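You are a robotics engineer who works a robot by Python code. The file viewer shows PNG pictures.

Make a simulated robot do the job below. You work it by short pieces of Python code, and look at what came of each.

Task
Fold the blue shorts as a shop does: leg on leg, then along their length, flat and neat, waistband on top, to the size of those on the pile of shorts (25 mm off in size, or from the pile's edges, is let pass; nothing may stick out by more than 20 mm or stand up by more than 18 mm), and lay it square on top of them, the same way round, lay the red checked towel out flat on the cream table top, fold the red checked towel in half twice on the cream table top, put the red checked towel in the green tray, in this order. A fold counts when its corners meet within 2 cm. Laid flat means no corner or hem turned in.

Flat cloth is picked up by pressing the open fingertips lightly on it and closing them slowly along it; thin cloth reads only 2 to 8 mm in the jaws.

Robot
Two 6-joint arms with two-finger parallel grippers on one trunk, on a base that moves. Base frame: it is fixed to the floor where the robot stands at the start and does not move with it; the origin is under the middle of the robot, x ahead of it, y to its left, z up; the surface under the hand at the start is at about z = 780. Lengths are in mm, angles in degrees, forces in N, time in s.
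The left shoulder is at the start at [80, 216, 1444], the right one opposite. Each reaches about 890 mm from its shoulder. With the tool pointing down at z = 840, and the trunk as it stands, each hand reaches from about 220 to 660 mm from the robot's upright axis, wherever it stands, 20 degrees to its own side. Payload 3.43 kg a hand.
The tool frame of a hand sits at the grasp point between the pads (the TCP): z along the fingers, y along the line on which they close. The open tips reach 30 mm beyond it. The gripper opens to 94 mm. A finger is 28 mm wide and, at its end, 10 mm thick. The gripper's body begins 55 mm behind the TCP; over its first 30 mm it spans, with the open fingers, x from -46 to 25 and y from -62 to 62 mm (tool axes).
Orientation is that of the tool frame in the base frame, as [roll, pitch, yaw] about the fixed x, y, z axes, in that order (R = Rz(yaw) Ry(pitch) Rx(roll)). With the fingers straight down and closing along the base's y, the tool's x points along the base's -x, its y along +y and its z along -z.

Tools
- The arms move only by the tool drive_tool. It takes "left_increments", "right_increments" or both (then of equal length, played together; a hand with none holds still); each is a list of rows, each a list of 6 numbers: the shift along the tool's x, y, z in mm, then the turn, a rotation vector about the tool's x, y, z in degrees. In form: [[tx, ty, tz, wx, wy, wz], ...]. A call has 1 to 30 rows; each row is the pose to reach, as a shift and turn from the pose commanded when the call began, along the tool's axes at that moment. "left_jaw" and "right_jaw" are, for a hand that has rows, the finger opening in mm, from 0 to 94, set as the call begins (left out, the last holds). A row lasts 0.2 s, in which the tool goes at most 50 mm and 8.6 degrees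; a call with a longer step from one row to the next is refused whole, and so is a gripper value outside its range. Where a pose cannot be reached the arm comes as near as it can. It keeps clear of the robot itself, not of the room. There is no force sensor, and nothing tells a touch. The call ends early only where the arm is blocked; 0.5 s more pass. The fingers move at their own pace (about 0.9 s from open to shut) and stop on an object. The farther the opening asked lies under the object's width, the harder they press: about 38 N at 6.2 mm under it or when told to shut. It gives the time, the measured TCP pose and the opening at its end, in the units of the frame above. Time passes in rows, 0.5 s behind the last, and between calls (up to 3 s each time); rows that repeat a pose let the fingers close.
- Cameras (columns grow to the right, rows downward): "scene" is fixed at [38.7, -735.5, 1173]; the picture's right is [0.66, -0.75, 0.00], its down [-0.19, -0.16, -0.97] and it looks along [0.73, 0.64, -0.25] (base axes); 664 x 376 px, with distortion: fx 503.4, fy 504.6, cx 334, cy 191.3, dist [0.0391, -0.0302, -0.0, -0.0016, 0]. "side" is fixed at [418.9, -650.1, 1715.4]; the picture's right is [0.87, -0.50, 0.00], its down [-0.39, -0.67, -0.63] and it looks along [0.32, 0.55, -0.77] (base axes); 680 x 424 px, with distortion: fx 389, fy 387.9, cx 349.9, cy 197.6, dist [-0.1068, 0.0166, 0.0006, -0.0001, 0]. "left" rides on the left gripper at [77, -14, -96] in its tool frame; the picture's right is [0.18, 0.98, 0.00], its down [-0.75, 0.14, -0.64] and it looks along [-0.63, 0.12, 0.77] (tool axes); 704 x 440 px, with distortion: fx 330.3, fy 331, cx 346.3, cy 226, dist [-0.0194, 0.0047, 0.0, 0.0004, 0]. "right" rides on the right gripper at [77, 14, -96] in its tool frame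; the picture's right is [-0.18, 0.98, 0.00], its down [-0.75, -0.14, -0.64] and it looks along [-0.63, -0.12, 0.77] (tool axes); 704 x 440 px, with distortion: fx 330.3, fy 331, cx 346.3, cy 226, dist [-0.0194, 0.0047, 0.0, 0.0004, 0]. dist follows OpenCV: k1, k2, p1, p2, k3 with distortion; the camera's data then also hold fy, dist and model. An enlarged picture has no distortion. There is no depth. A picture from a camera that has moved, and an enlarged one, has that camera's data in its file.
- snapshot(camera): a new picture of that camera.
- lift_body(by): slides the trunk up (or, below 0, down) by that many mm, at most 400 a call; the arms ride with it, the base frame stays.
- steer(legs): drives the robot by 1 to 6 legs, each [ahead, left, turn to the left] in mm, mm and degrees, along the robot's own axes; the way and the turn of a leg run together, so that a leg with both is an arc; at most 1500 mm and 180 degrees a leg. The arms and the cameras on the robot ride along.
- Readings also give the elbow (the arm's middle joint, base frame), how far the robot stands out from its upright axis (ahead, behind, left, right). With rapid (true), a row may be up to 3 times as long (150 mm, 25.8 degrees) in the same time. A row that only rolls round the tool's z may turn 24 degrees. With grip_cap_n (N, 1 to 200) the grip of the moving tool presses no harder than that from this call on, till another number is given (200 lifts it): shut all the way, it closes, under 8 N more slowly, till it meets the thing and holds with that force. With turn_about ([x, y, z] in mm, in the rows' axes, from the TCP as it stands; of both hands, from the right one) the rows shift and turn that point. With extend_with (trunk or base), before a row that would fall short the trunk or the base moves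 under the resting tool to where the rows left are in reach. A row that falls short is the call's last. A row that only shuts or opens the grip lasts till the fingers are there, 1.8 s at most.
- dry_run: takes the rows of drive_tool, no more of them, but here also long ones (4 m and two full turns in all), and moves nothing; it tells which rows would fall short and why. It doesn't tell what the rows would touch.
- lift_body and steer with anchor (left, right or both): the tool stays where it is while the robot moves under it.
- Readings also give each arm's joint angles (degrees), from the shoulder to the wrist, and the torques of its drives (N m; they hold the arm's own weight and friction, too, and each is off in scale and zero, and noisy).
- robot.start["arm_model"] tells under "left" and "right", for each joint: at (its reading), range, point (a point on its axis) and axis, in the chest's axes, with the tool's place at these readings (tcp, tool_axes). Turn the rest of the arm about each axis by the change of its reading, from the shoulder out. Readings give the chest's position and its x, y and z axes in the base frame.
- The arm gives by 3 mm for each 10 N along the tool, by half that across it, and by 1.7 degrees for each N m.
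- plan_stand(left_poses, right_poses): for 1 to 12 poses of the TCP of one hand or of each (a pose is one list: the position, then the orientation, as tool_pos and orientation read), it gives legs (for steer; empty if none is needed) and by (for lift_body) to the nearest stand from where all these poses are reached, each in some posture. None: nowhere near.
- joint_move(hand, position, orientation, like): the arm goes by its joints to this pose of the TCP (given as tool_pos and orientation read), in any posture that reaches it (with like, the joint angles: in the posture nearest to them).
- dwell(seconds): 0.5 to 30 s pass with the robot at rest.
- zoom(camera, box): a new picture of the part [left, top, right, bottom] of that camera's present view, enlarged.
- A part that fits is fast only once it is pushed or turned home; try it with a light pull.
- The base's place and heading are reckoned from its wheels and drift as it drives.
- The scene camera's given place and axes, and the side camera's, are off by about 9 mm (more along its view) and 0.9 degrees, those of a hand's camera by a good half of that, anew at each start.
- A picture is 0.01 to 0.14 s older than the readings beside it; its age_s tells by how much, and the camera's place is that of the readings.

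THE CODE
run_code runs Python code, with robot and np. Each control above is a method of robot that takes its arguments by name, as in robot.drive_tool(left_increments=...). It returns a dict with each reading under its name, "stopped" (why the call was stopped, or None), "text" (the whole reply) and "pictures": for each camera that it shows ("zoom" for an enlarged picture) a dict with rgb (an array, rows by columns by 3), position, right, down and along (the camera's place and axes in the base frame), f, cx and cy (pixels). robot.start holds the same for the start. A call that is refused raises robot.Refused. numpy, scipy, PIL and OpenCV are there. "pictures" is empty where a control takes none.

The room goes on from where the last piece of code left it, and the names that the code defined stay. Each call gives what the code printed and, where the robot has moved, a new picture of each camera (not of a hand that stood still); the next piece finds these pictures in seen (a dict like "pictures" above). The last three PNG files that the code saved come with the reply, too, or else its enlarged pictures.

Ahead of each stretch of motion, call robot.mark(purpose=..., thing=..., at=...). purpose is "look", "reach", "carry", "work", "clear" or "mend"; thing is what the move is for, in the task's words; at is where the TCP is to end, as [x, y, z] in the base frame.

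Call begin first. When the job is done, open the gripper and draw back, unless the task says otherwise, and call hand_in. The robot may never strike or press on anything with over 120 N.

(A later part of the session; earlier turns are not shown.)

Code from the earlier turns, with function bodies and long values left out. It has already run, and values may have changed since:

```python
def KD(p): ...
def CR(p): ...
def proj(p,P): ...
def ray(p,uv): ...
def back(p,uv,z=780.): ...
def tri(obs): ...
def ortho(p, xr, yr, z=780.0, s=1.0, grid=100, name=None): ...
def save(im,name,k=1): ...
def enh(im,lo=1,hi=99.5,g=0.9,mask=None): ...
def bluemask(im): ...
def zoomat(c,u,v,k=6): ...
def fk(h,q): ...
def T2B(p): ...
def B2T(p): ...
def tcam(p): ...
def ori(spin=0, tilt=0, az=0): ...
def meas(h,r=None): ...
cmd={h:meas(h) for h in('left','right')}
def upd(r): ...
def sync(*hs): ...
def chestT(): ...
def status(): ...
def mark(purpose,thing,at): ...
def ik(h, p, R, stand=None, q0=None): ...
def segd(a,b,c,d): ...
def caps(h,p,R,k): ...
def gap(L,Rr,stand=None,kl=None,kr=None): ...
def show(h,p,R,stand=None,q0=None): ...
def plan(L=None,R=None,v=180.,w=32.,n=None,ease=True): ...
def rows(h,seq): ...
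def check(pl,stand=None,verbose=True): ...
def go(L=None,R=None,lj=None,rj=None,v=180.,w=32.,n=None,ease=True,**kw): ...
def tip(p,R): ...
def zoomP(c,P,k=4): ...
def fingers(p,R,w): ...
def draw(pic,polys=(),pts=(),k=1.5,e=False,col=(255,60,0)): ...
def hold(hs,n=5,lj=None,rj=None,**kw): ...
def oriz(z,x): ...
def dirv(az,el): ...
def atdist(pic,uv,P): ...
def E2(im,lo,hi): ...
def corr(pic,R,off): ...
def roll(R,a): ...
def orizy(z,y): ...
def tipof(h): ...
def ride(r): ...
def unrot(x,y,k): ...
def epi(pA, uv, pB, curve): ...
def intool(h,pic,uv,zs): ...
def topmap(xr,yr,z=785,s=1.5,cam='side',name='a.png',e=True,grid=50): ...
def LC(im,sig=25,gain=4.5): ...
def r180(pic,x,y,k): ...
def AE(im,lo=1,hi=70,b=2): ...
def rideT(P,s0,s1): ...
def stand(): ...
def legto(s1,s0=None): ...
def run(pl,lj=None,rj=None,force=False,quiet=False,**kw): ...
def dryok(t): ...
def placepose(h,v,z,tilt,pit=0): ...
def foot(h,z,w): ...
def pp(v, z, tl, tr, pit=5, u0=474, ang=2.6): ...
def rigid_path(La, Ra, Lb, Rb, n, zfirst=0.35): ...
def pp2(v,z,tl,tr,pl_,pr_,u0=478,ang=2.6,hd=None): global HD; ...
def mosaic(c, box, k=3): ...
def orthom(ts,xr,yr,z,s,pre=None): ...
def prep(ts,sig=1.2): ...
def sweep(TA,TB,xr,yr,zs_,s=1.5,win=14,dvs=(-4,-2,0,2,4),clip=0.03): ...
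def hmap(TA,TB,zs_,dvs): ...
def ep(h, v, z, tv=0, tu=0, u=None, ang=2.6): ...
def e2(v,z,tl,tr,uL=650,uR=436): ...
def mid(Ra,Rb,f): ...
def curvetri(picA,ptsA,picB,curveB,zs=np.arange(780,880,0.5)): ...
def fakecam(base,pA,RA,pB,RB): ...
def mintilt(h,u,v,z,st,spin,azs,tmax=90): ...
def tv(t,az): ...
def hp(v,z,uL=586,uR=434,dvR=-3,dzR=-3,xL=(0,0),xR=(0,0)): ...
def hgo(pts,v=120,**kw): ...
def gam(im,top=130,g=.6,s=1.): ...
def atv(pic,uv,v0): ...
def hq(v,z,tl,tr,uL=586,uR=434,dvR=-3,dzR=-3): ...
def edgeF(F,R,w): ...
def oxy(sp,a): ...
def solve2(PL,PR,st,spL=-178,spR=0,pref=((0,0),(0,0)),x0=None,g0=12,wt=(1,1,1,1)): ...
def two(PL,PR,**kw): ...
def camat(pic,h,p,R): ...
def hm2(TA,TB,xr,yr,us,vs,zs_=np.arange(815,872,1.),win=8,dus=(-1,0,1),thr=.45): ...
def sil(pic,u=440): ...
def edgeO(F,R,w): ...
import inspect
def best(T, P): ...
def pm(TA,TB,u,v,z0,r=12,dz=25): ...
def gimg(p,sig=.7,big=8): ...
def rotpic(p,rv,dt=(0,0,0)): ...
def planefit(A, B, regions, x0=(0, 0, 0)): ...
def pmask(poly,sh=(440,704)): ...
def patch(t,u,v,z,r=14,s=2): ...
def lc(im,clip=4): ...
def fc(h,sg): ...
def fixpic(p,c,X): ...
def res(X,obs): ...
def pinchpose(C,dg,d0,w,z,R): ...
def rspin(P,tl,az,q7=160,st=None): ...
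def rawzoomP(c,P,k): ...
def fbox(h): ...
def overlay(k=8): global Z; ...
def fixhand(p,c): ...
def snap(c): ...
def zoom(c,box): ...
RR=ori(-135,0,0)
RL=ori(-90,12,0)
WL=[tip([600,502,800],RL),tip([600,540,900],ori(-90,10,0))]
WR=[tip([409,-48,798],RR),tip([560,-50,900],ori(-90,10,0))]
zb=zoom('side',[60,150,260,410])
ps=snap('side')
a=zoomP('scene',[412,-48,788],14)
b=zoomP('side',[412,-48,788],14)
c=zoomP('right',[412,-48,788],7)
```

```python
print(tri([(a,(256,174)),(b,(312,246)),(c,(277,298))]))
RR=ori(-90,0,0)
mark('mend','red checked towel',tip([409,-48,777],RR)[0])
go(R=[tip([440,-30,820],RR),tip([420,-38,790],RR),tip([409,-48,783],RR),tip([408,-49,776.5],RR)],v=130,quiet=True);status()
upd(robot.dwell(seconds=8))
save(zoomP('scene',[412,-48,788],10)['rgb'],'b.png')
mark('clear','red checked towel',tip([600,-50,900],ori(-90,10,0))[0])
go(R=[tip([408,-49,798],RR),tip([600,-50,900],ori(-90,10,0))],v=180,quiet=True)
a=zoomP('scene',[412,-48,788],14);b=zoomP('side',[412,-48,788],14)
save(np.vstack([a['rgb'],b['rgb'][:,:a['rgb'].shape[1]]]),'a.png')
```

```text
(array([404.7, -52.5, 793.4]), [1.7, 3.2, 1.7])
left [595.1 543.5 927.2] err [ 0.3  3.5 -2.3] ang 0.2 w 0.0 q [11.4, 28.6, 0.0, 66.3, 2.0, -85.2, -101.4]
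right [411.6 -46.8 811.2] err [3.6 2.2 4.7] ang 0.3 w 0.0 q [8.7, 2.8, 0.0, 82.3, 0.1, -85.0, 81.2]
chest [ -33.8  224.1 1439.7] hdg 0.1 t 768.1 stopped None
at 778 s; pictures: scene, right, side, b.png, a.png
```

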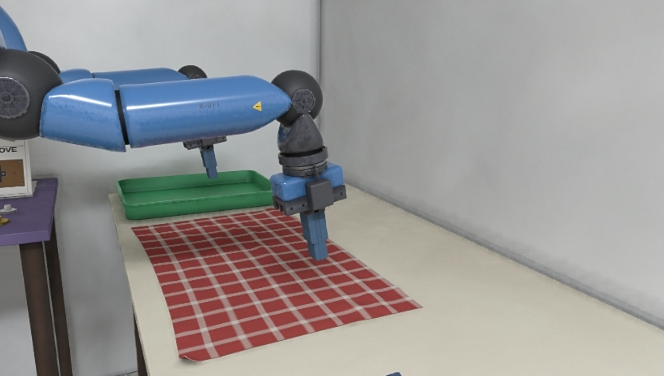

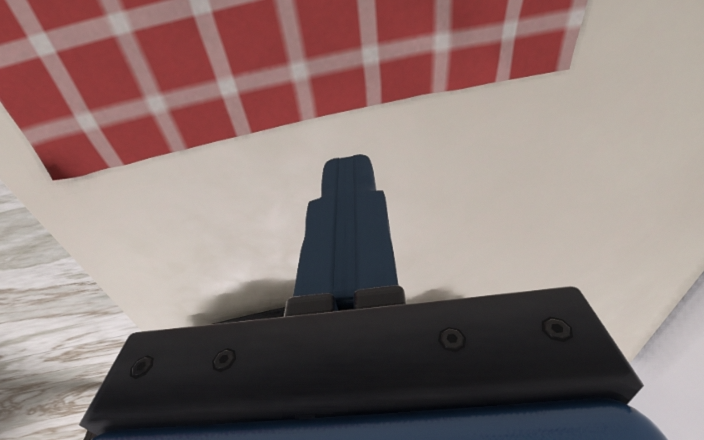

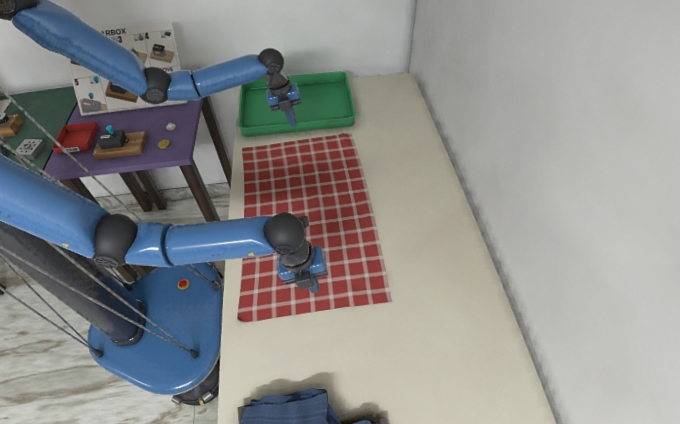

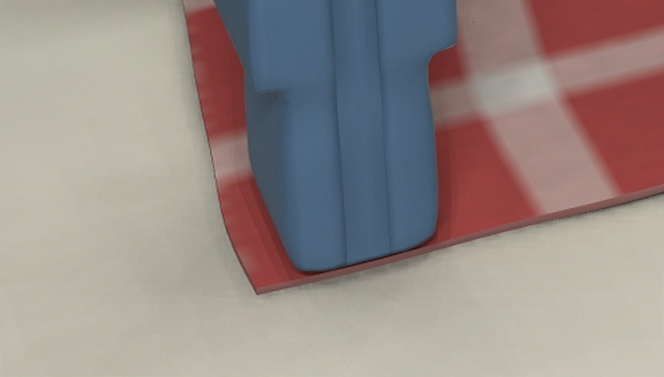

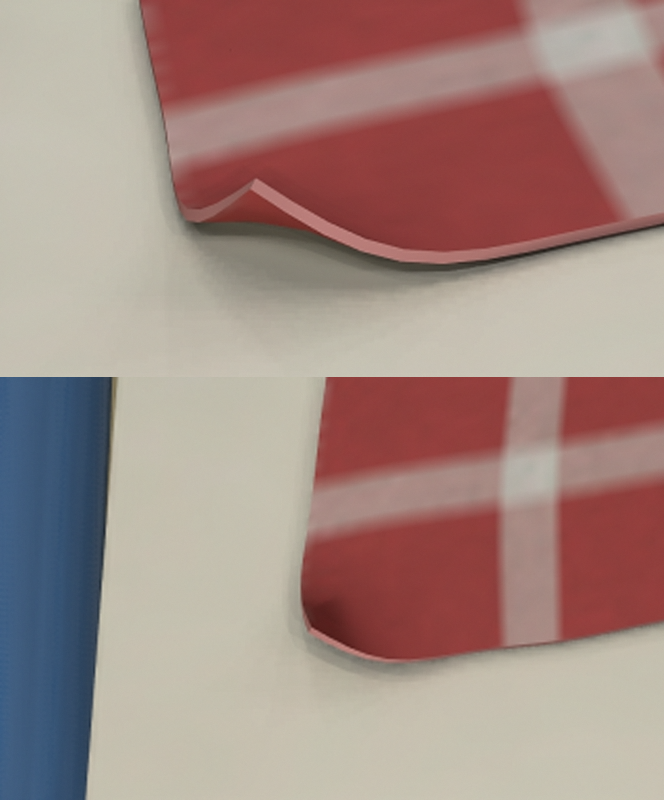

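```python
upd(robot.dwell(seconds=1.0))
zs=topmap((330,900),(-130,660),z=781,s=1.5,name='a.png',e=False,grid=50)
mark('reach','red checked towel',[795,580,825])
ride(robot.steer(legs=[legto((172,224,0,0))]));ride(robot.lift_body(by=-72));sync()
dL=np.array([-1,-1,0])/2**.5;dR=np.array([-1,1,0])/2**.5     # inward diagonals
CL=np.array([800,587,0.]);CR=np.array([792,-66,0.])
RL=oxy(-45,2.0*dL[:2]);RR=oxy(-135,2.0*dR[:2])
go(L=[tip(CL+7*dL+[0,0,800],RL)],R=[tip(CR+7*dR+[0,0,800],RR)],lj=30,rj=30,v=100,w=36)
ZL=zoom('left',[220,70,500,245]);ZR=zoom('right',[220,70,500,245])
save(np.hstack([draw(ZL,fbox('left'),k=1),draw(ZR,fbox('right'),k=1)]),'b.png')
```

```text
left rows 8 margin 29 (j6 row 2) Dmax 662 elbow zmin 1071 dq 6 q end [ 15.  40.   0.  41.   1. -84. -60.]
right rows 8 margin 27 (j6 row 6) Dmax 644 elbow zmin 1066 dq 7 q end [  8.  35.   0.  52.   1. -88. 127.]
arm gap 301 row 0
left [794.2 582.6 829.5] err [-1.6 -0.2 -0.5] ang 0.1 w 30.1 q [15.0, 39.7, 0.0, 42.7, 1.0, -84.0, -60.0]
right [788.3 -61.9 828.8] err [ 0.5 -0.1 -1.2] ang 0.2 w 29.9 q [7.8, 34.6, 0.0, 51.9, 1.0, -88.1, 127.2]
chest [ 167.8  225.7 1368.5] hdg -0.1 t 785.3 stopped None
Traceback (most recent call last):
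  File "code373", line 10, in <module>
    save(np.hstack([draw(ZL,fbox('left'),k=1),draw(ZR,fbox('right'),k=1)]),'b.png')
                    ~~~~^^^^^^^^^^^^^^^^^^^^^
  File "code14", line 11, in draw
    uv=(proj(pic,np.array(P,float))+0.5)*k-0.5;cv2.polylines(im,[np.round(uv*8).astype(np.int32)],True,col,1,cv2.LINE_AA,3)
        ~~~~^^^^^^^^^^^^^^^^^^^^^^^
  File "code2", line 11, in proj
    K,D=KD(p); c=(P-p['position'])@CR(p).T
                                   ~~^^^
TypeError: 'numpy.ndarray' object is not callable
at 785 s; pictures: scene, right, left, side, a.png
```

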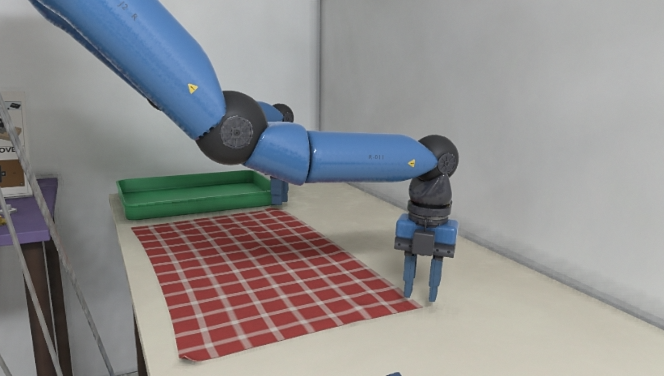

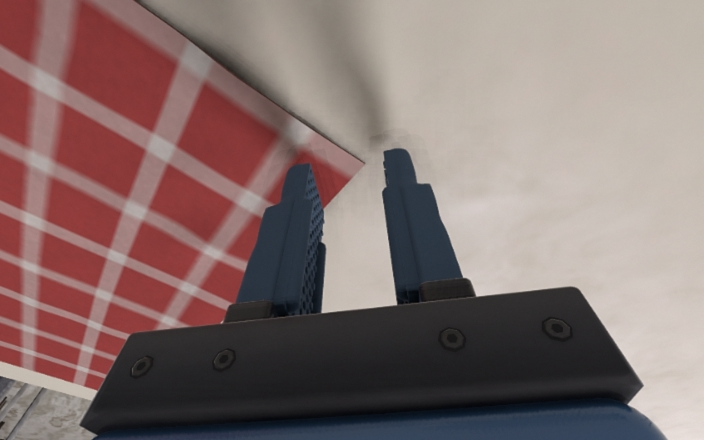

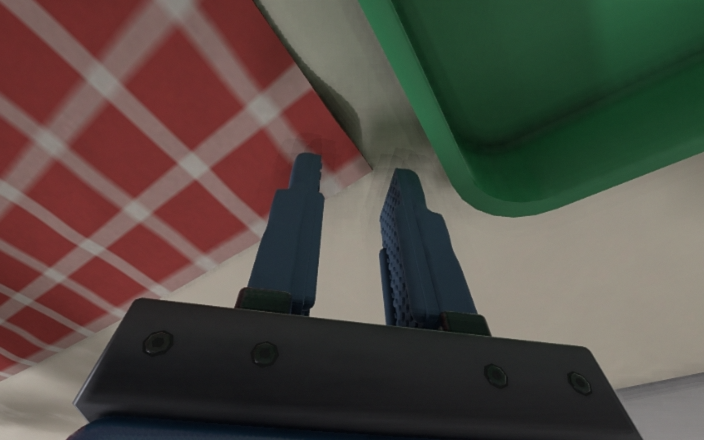

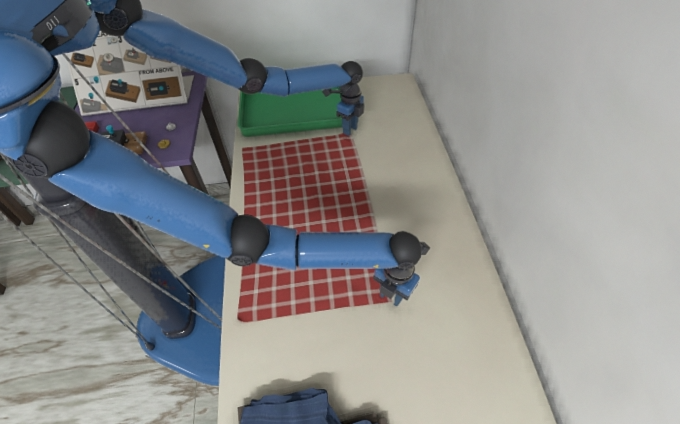

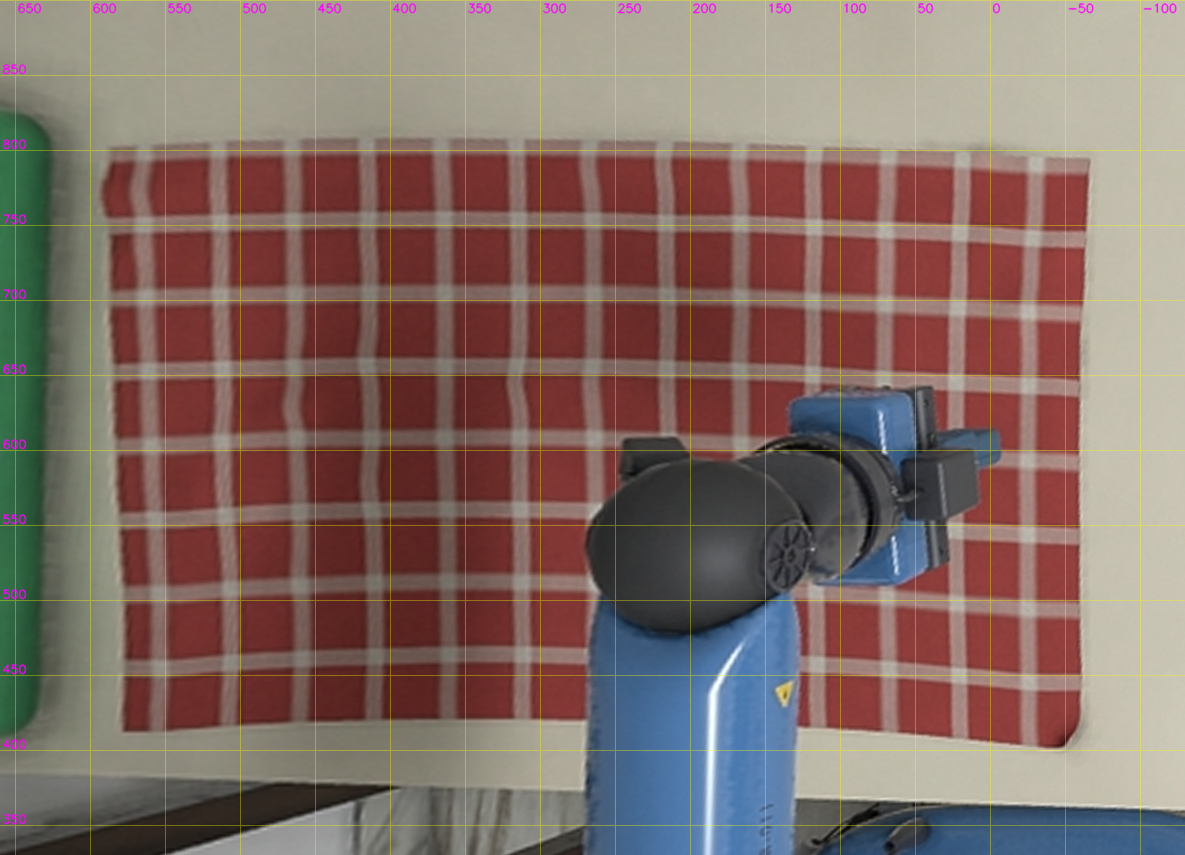

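```python
def CR(p): return np.array([p['right'],p['down'],p['along']],float)
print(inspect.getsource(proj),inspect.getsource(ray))
save(np.hstack([draw(ZL,fbox('left'),k=1),draw(ZR,fbox('right'),k=1)]),'b.png')
pl=snap('left');pr=snap('right')
print(back(pl,(371.5,169.5),782),back(pr,(365,162.5),782))
```

```text
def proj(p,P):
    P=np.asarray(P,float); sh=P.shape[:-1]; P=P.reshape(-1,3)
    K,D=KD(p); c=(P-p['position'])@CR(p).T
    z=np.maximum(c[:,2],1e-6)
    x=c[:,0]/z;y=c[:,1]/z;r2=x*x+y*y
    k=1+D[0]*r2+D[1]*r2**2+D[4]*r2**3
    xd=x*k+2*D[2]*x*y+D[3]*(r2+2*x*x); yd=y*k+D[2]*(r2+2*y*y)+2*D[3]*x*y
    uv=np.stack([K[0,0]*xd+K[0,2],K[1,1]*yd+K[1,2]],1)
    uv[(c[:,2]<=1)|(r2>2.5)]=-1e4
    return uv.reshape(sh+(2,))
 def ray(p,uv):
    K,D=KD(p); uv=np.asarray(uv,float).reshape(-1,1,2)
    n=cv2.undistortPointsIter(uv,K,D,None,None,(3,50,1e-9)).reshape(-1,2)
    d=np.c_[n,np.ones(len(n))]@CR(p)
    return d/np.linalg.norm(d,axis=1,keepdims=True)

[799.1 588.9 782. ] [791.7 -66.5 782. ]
at 785 s; pictures: b.png
```

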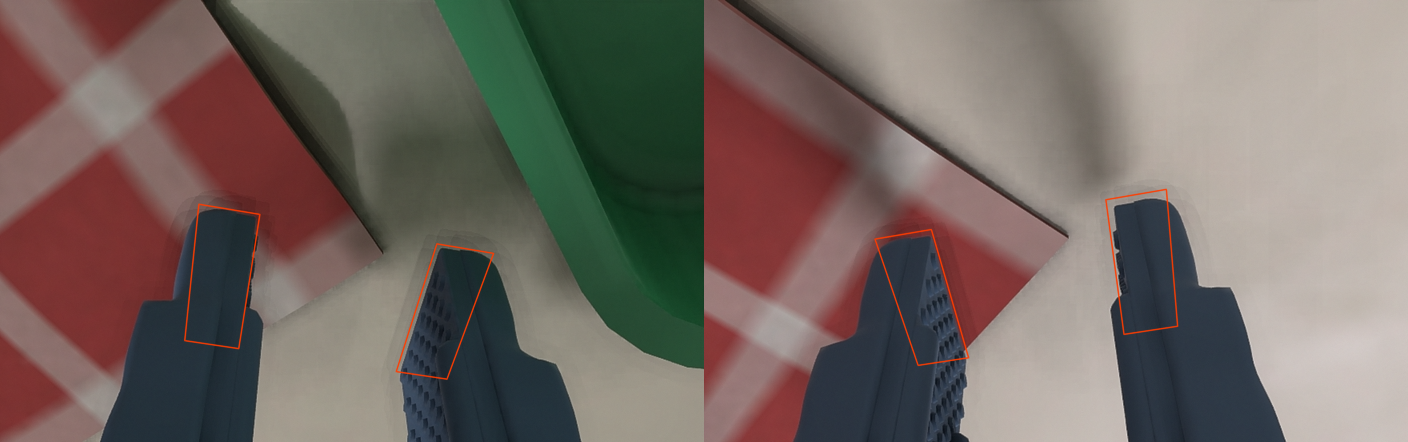

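```python
KL=np.array([799.5,588.5,0.]);KR=np.array([791.5,-66.3,0.])
RL=oxy(-45,2.8*dL[:2]);RR=oxy(-135,2.8*dR[:2])
mark('reach','red checked towel',tip(KL+9*dL+[0,0,778.5],RL)[0])
go(L=[tip(KL+9*dL+[0,0,786],RL),tip(KL+9*dL+[0,0,778.3],RL)],R=[tip(KR+9*dR+[0,0,786],RR),tip(KR+9*dR+[0,0,778.3],RR)],v=35)
def hz(box=[220,70,500,245],name='b.png'):
    global ZL,ZR
    ZL=zoom('left',box);ZR=zoom('right',box);save(np.hstack([ZL['rgb'],ZR['rgb']]),name)
hz();save(zoomP('scene',KR+[0,0,790],10)['rgb'],'c.png')
```

```text
left rows 5 margin 30 (j4 row 4) Dmax 675 elbow zmin 1118 dq 3 q end [ 15.  43.   0.  32.   1. -77. -60.]
right rows 5 margin 28 (j6 row 0) Dmax 656 elbow zmin 1092 dq 2 q end [  8.  36.   0.  45.   2. -84. 127.]
arm gap 301 row 0
left [794.2 583.2 810.5] err [-0.  -0.   2.2] ang 0.1 w 29.9 q [15.2, 43.4, 0.0, 32.0, 1.4, -77.8, -60.4]
right [785.1 -61.2 811.4] err [-1.1 -0.2  3.1] ang 0.5 w 29.9 q [8.1, 35.6, 0.0, 46.6, 1.7, -84.0, 126.8]
chest [ 165.5  224.9 1367.7] hdg -0.1 t 786.5 stopped None
at 786 s; pictures: scene, right, left, side, b.png, c.png
```

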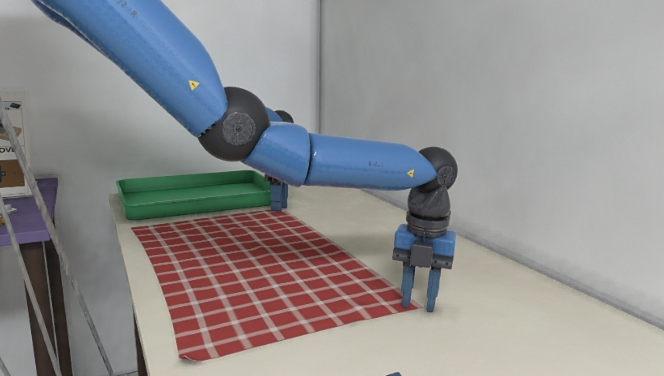

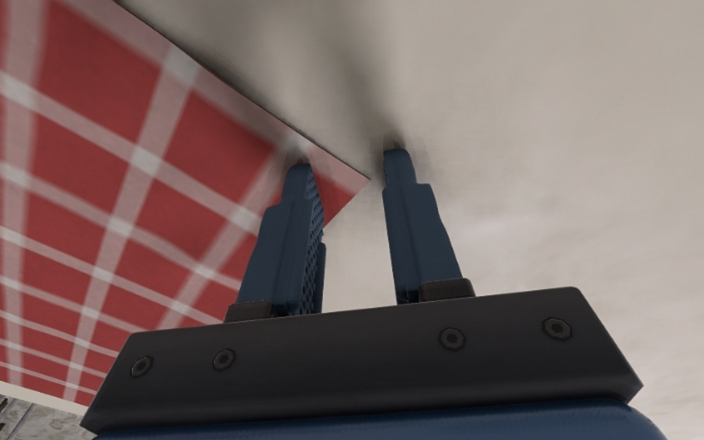

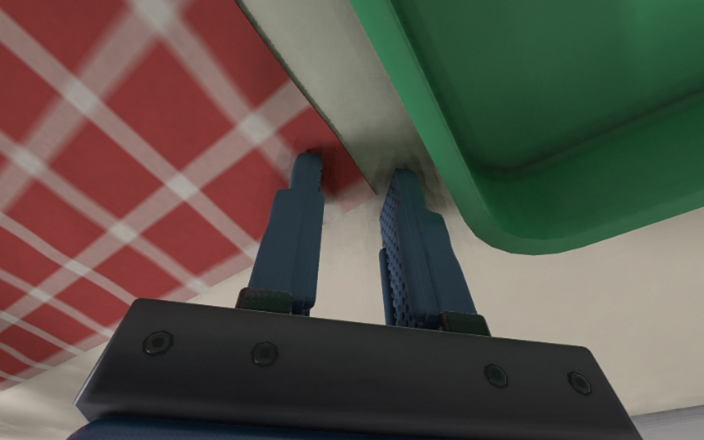

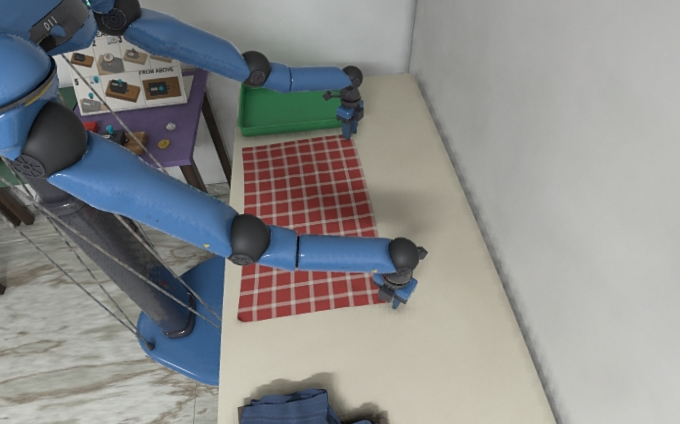

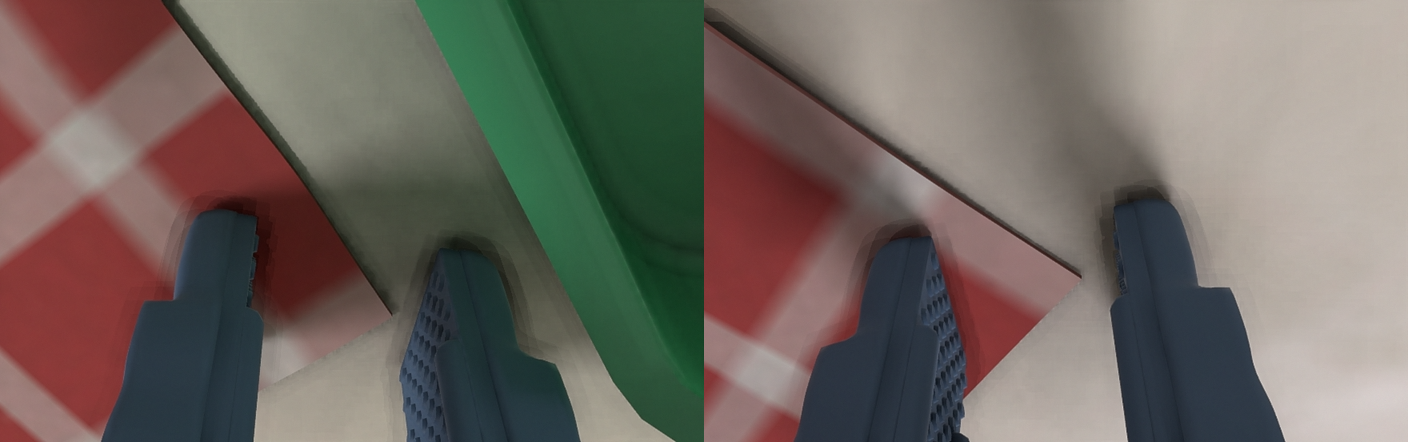

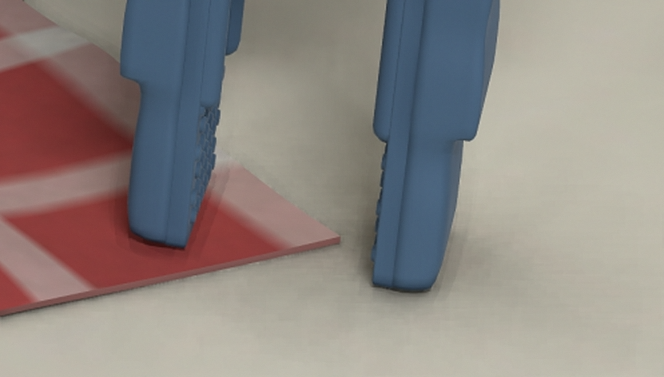

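```python
def closestep(w0,w1,ds,n=3,**kw):
    pl_={h:[tip(tipof(h)+d*(w0-w1)/2*min(1,(i+1)/2),cmd[h][1]) for i in range(n)] for h,d in ds.items()}
    return run(pl_,lj=w1 if 'left' in ds else None,rj=w1 if 'right' in ds else None,quiet=True,**kw)
closestep(30,16,{'left':dL,'right':dR},n=2);status()
hz();save(zoomP('scene',KR+[-8,8,790],10)['rgb'],'c.png')
```

```text
left [789.5 577.9 811. ] err [ 0.3 -0.3  2.7] ang 0.2 w 15.7 q [14.9, 40.5, 0.0, 37.7, 1.4, -80.4, -60.1]
right [781.2 -57.5 811.9] err [ 0.  -1.5  3.6] ang 0.3 w 15.8 q [7.6, 34.6, 0.0, 48.5, 1.4, -85.3, 127.3]
chest [ 167.3  227.  1366.6] hdg -0.1 t 787.4 stopped None
at 787 s; pictures: scene, right, left, side, b.png, c.png
```

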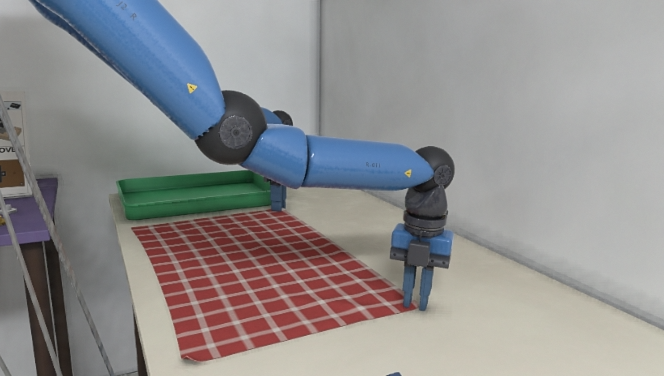

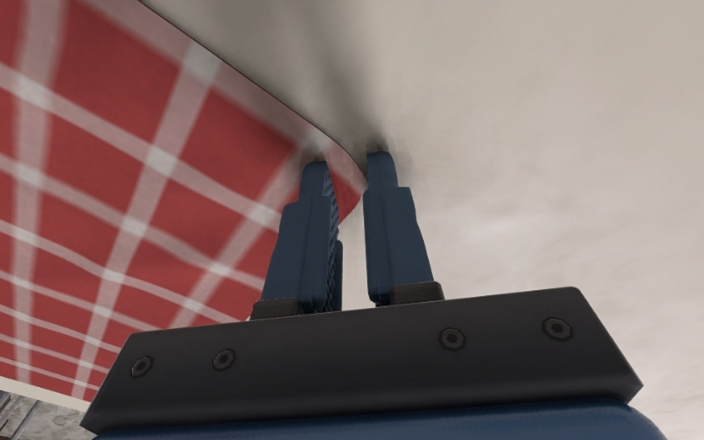

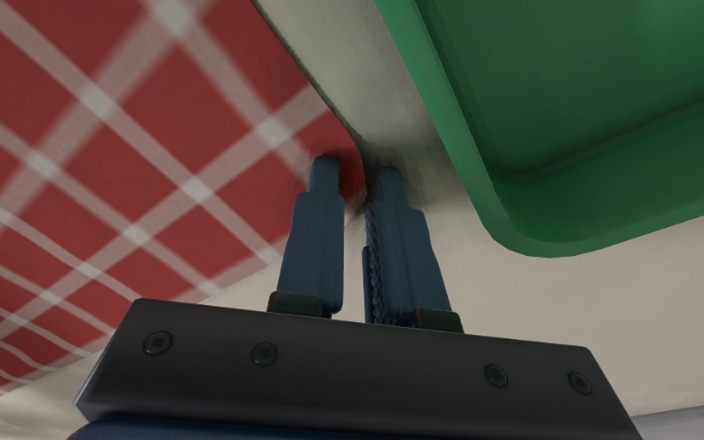

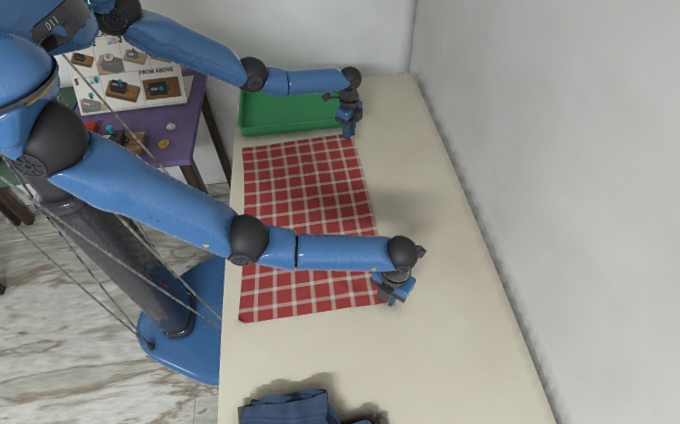

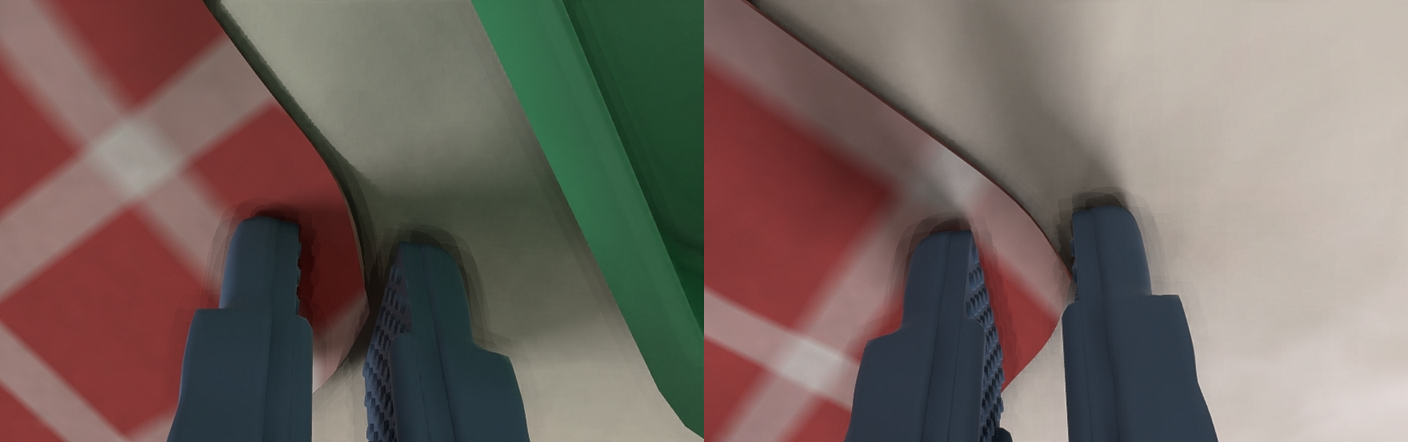

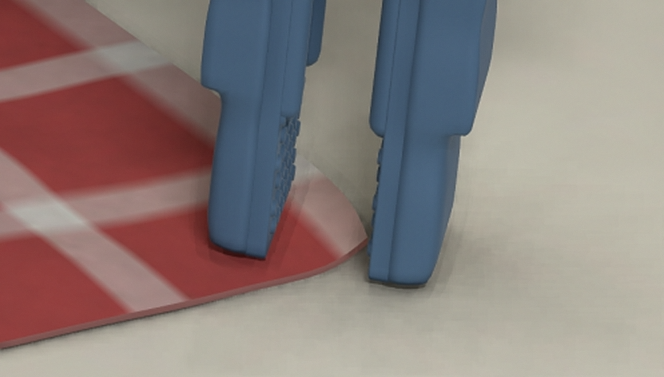

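```python
closestep(16,3,{'left':dL,'right':dR},n=2) if False else None
pl_={h:[tip(tipof(h)+d*6*min(1,(i+1)/2)+[0,0,0.5*i],cmd[h][1]) for i in range(3)] for h,d in {'left':dL,'right':dR}.items()}
run(pl_,lj=0,rj=0,quiet=True);status()
tl,tr=tipof('left'),tipof('right');print(tl,tr)
mark('work','red checked towel',tip([425,570,790],RL)[0])
go(L=[tip(tl+[-8,-2,30],oxy(-52,[0,0]))],R=[tip(tr+[-8,2,30],oxy(-128,[0,0]))],v=80)
hz();save(zoomP('scene',tr+[0,0,20],7)['rgb'],'c.png')
```

```text
left [784.8 574.3 810.1] err [-0.2  0.3  0.8] ang 0.3 w 2.0 q [14.6, 38.6, 0.0, 41.3, 1.4, -82.1, -59.8]
right [777.5 -52.5 811.2] err [ 0.5 -0.7  1.9] ang 0.5 w 0.0 q [7.3, 32.8, 0.0, 51.7, 1.6, -86.3, 127.8]
chest [ 167.4  227.1 1366.6] hdg -0.1 t 788.2 stopped None
[783.9 572.9 779.3] [775.9 -50.7 779.3]
left rows 3 margin 25 (j6 row 2) Dmax 653 elbow zmin 1081 dq 6 q end [ 14.  33.   0.  57.  -0. -90. -66.]
right rows 3 margin 22 (j6 row 2) Dmax 636 elbow zmin 1066 dq 4 q end [  6.  29.   0.  64.  -0. -93. 121.]
arm gap 301 row 0
left [775.7 570.3 839.2] err [-0.2 -0.6 -0.1] ang 0.3 w 2.0 q [13.9, 32.6, 0.0, 57.1, -0.1, -89.9, -65.7]
right [766.8 -48.8 837.7] err [-1.1 -0.1 -1.6] ang 0.2 w 0.0 q [6.3, 28.1, 0.0, 64.6, -0.1, -92.6, 121.8]
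chest [ 168.8  226.  1368.2] hdg -0.1 t 789.4 stopped None
at 789 s; pictures: scene, right, left, side, b.png, c.png
```

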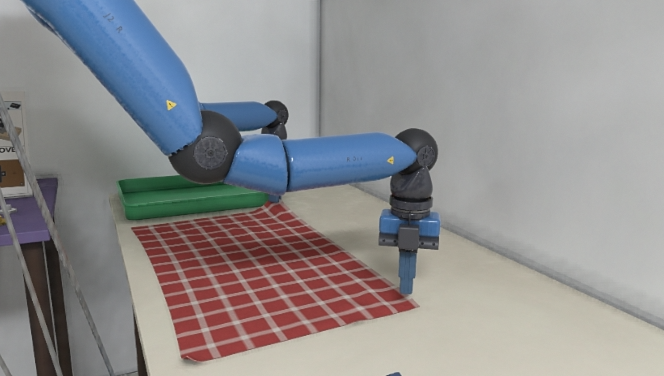

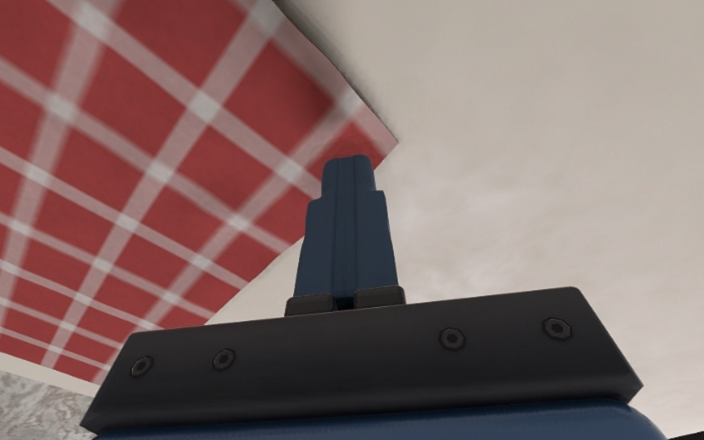

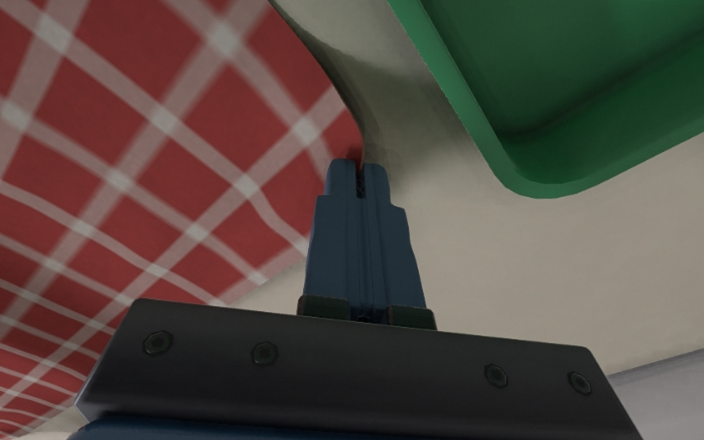

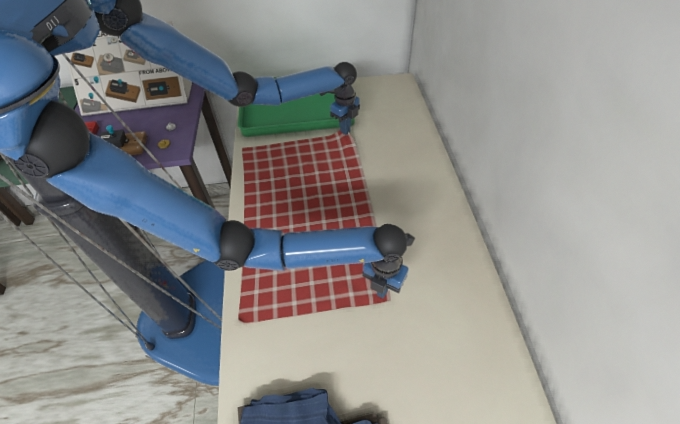

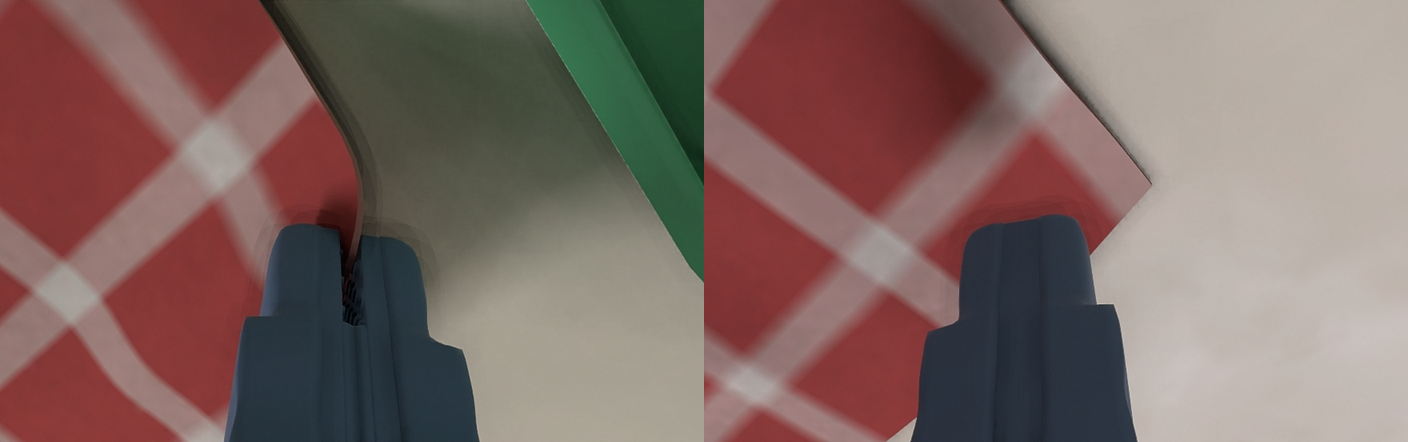

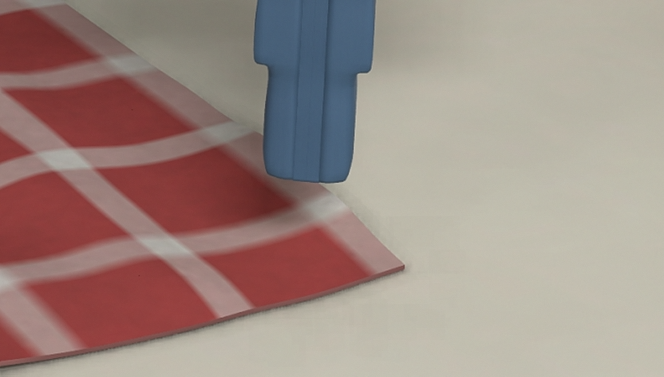

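```python
KR=back(ZR,(1152-704,184),782);print(KR);KR[2]=0
RR=oxy(-135,[0,0])
mark('mend','red checked towel',tip(KR+14*dR+[0,0,778.5],RR)[0])
go(R=[tip(KR+14*dR+[0,0,790],RR),tip(KR+14*dR+[0,0,778.5],RR)],rj=20,v=45)
hz();save(zoomP('scene',KR+[-8,8,790],10)['rgb'],'c.png')
```

```text
[788.1 -61.8 782. ]
right rows 5 margin 24 (j6 row 0) Dmax 641 elbow zmin 1070 dq 3 q end [  7.  31.   0.  53.   0. -85. 128.]
arm gap 301 row 0
left [775.4 570.8 838.5] err [-0.5 -0.1 -0.8] ang 0.2 w 2.0 q [13.9, 32.6, 0.0, 57.0, 0.0, -89.8, -65.7]
right [777.9 -52.5 811.1] err [-0.3 -0.6  2.6] ang 0.1 w 20.0 q [6.6, 31.7, 0.0, 53.4, 0.0, -85.3, 128.4]
chest [ 165.9  226.5 1367.9] hdg -0.1 t 790.7 stopped None
at 791 s; pictures: scene, right, side, b.png, c.png
```

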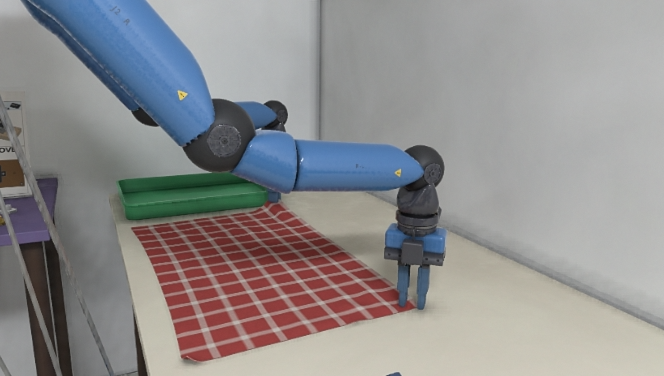

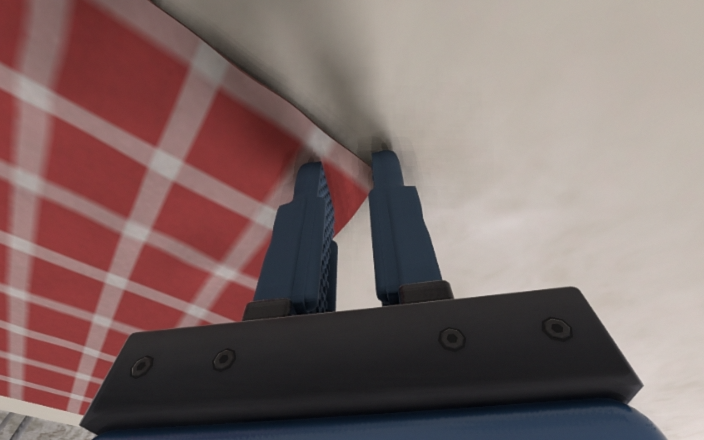

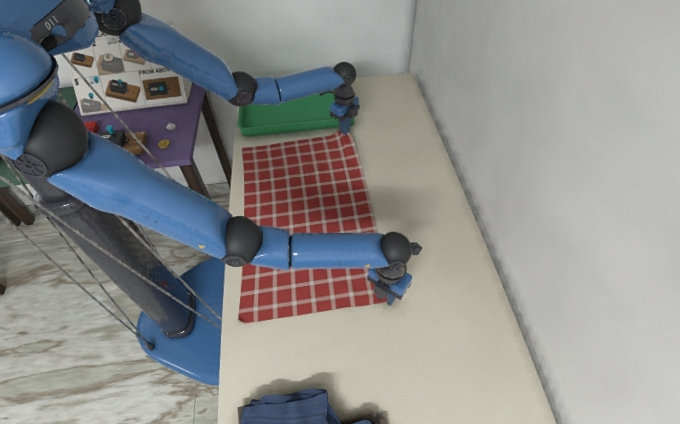

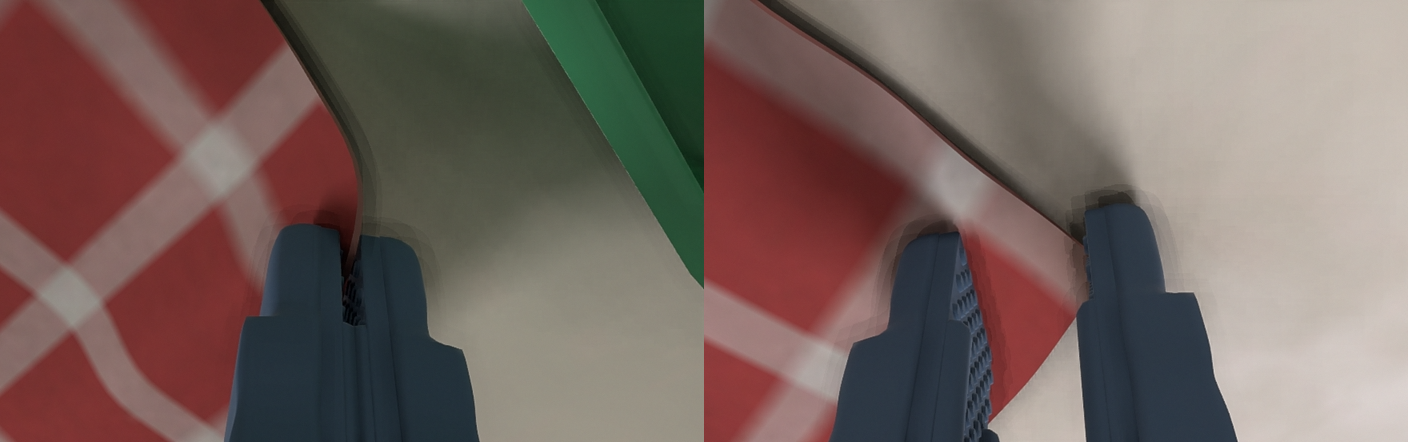

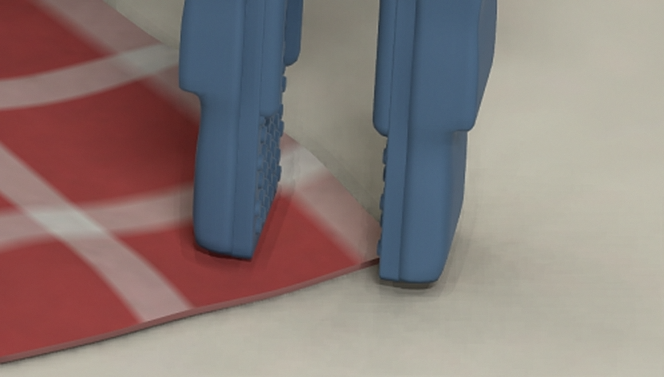

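```python
hold(['right'],1,rj=10)
c1=zoomP('scene',KR+[-8,8,790],10)['rgb']
hold(['right'],2,rj=0);status()
hz();save(np.vstack([c1,zoomP('scene',KR+[-8,8,790],10)['rgb']]),'c.png')
```

```text
left [775.6 570.9 838.3] err [-0.3 -0.  -1. ] ang 0.2 w 2.0 q [13.9, 32.6, 0.0, 57.0, 0.0, -89.9, -65.7]
right [778.6 -52.8 810.7] err [ 0.4 -0.9  2.2] ang 0.5 w 0.0 q [6.6, 31.4, 0.0, 54.1, 0.1, -85.2, 128.6]
chest [ 166.   226.3 1366.7] hdg -0.1 t 797.4 stopped None
at 797 s; pictures: scene, right, side, b.png, c.png
```

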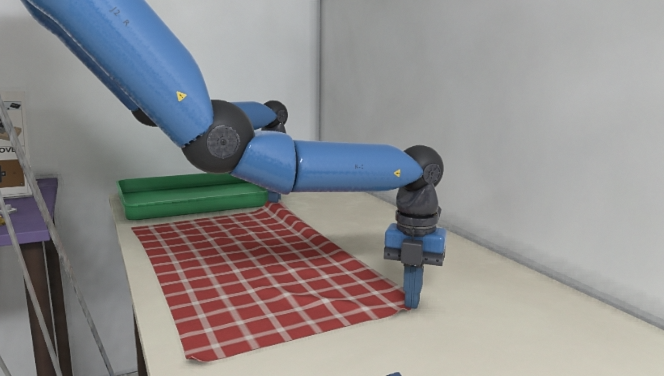

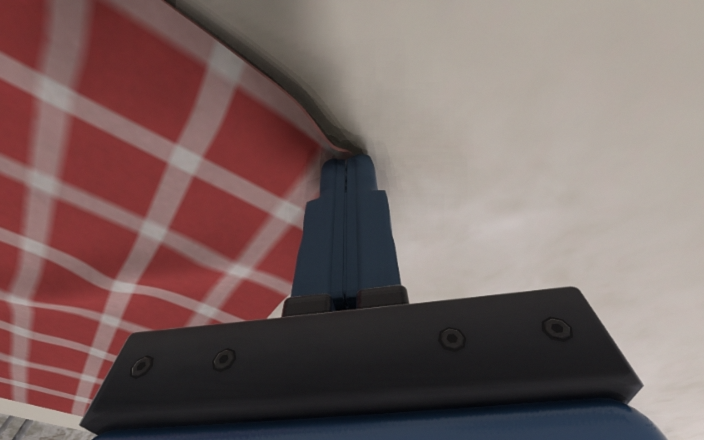

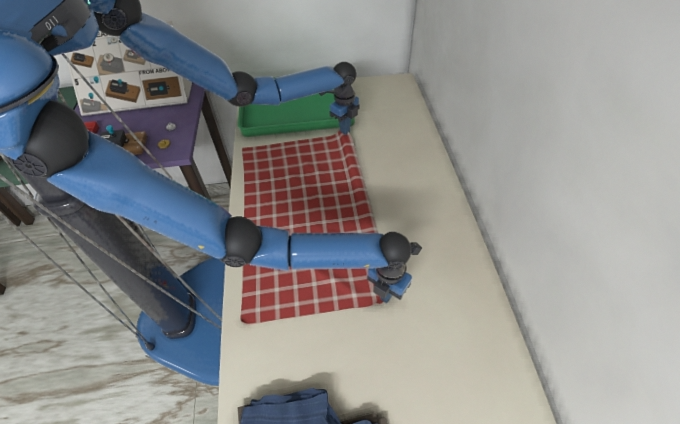

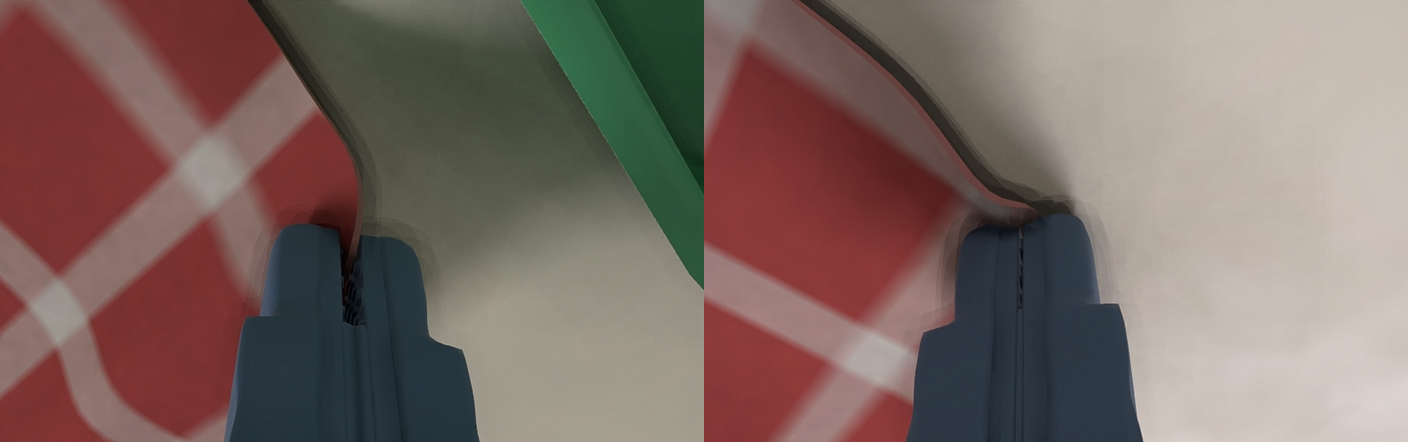

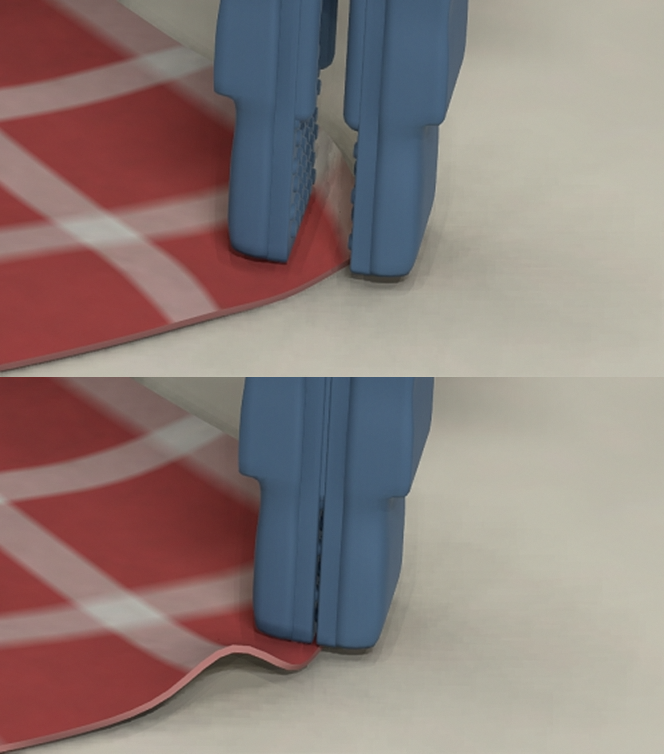

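```python
t0=tipof('right')
go(R=[tip(t0+[0,0,14],RR)],v=60,quiet=True,n=2)
go(R=[tip(t0+8*dR+[0,0,14],RR)],rj=42,v=60,quiet=True,n=2)
hz();save(zoomP('scene',KR+[-8,8,790],8)['rgb'],'c.png')
```

```text
at 799 s; pictures: scene, right, side, b.png, c.png
```

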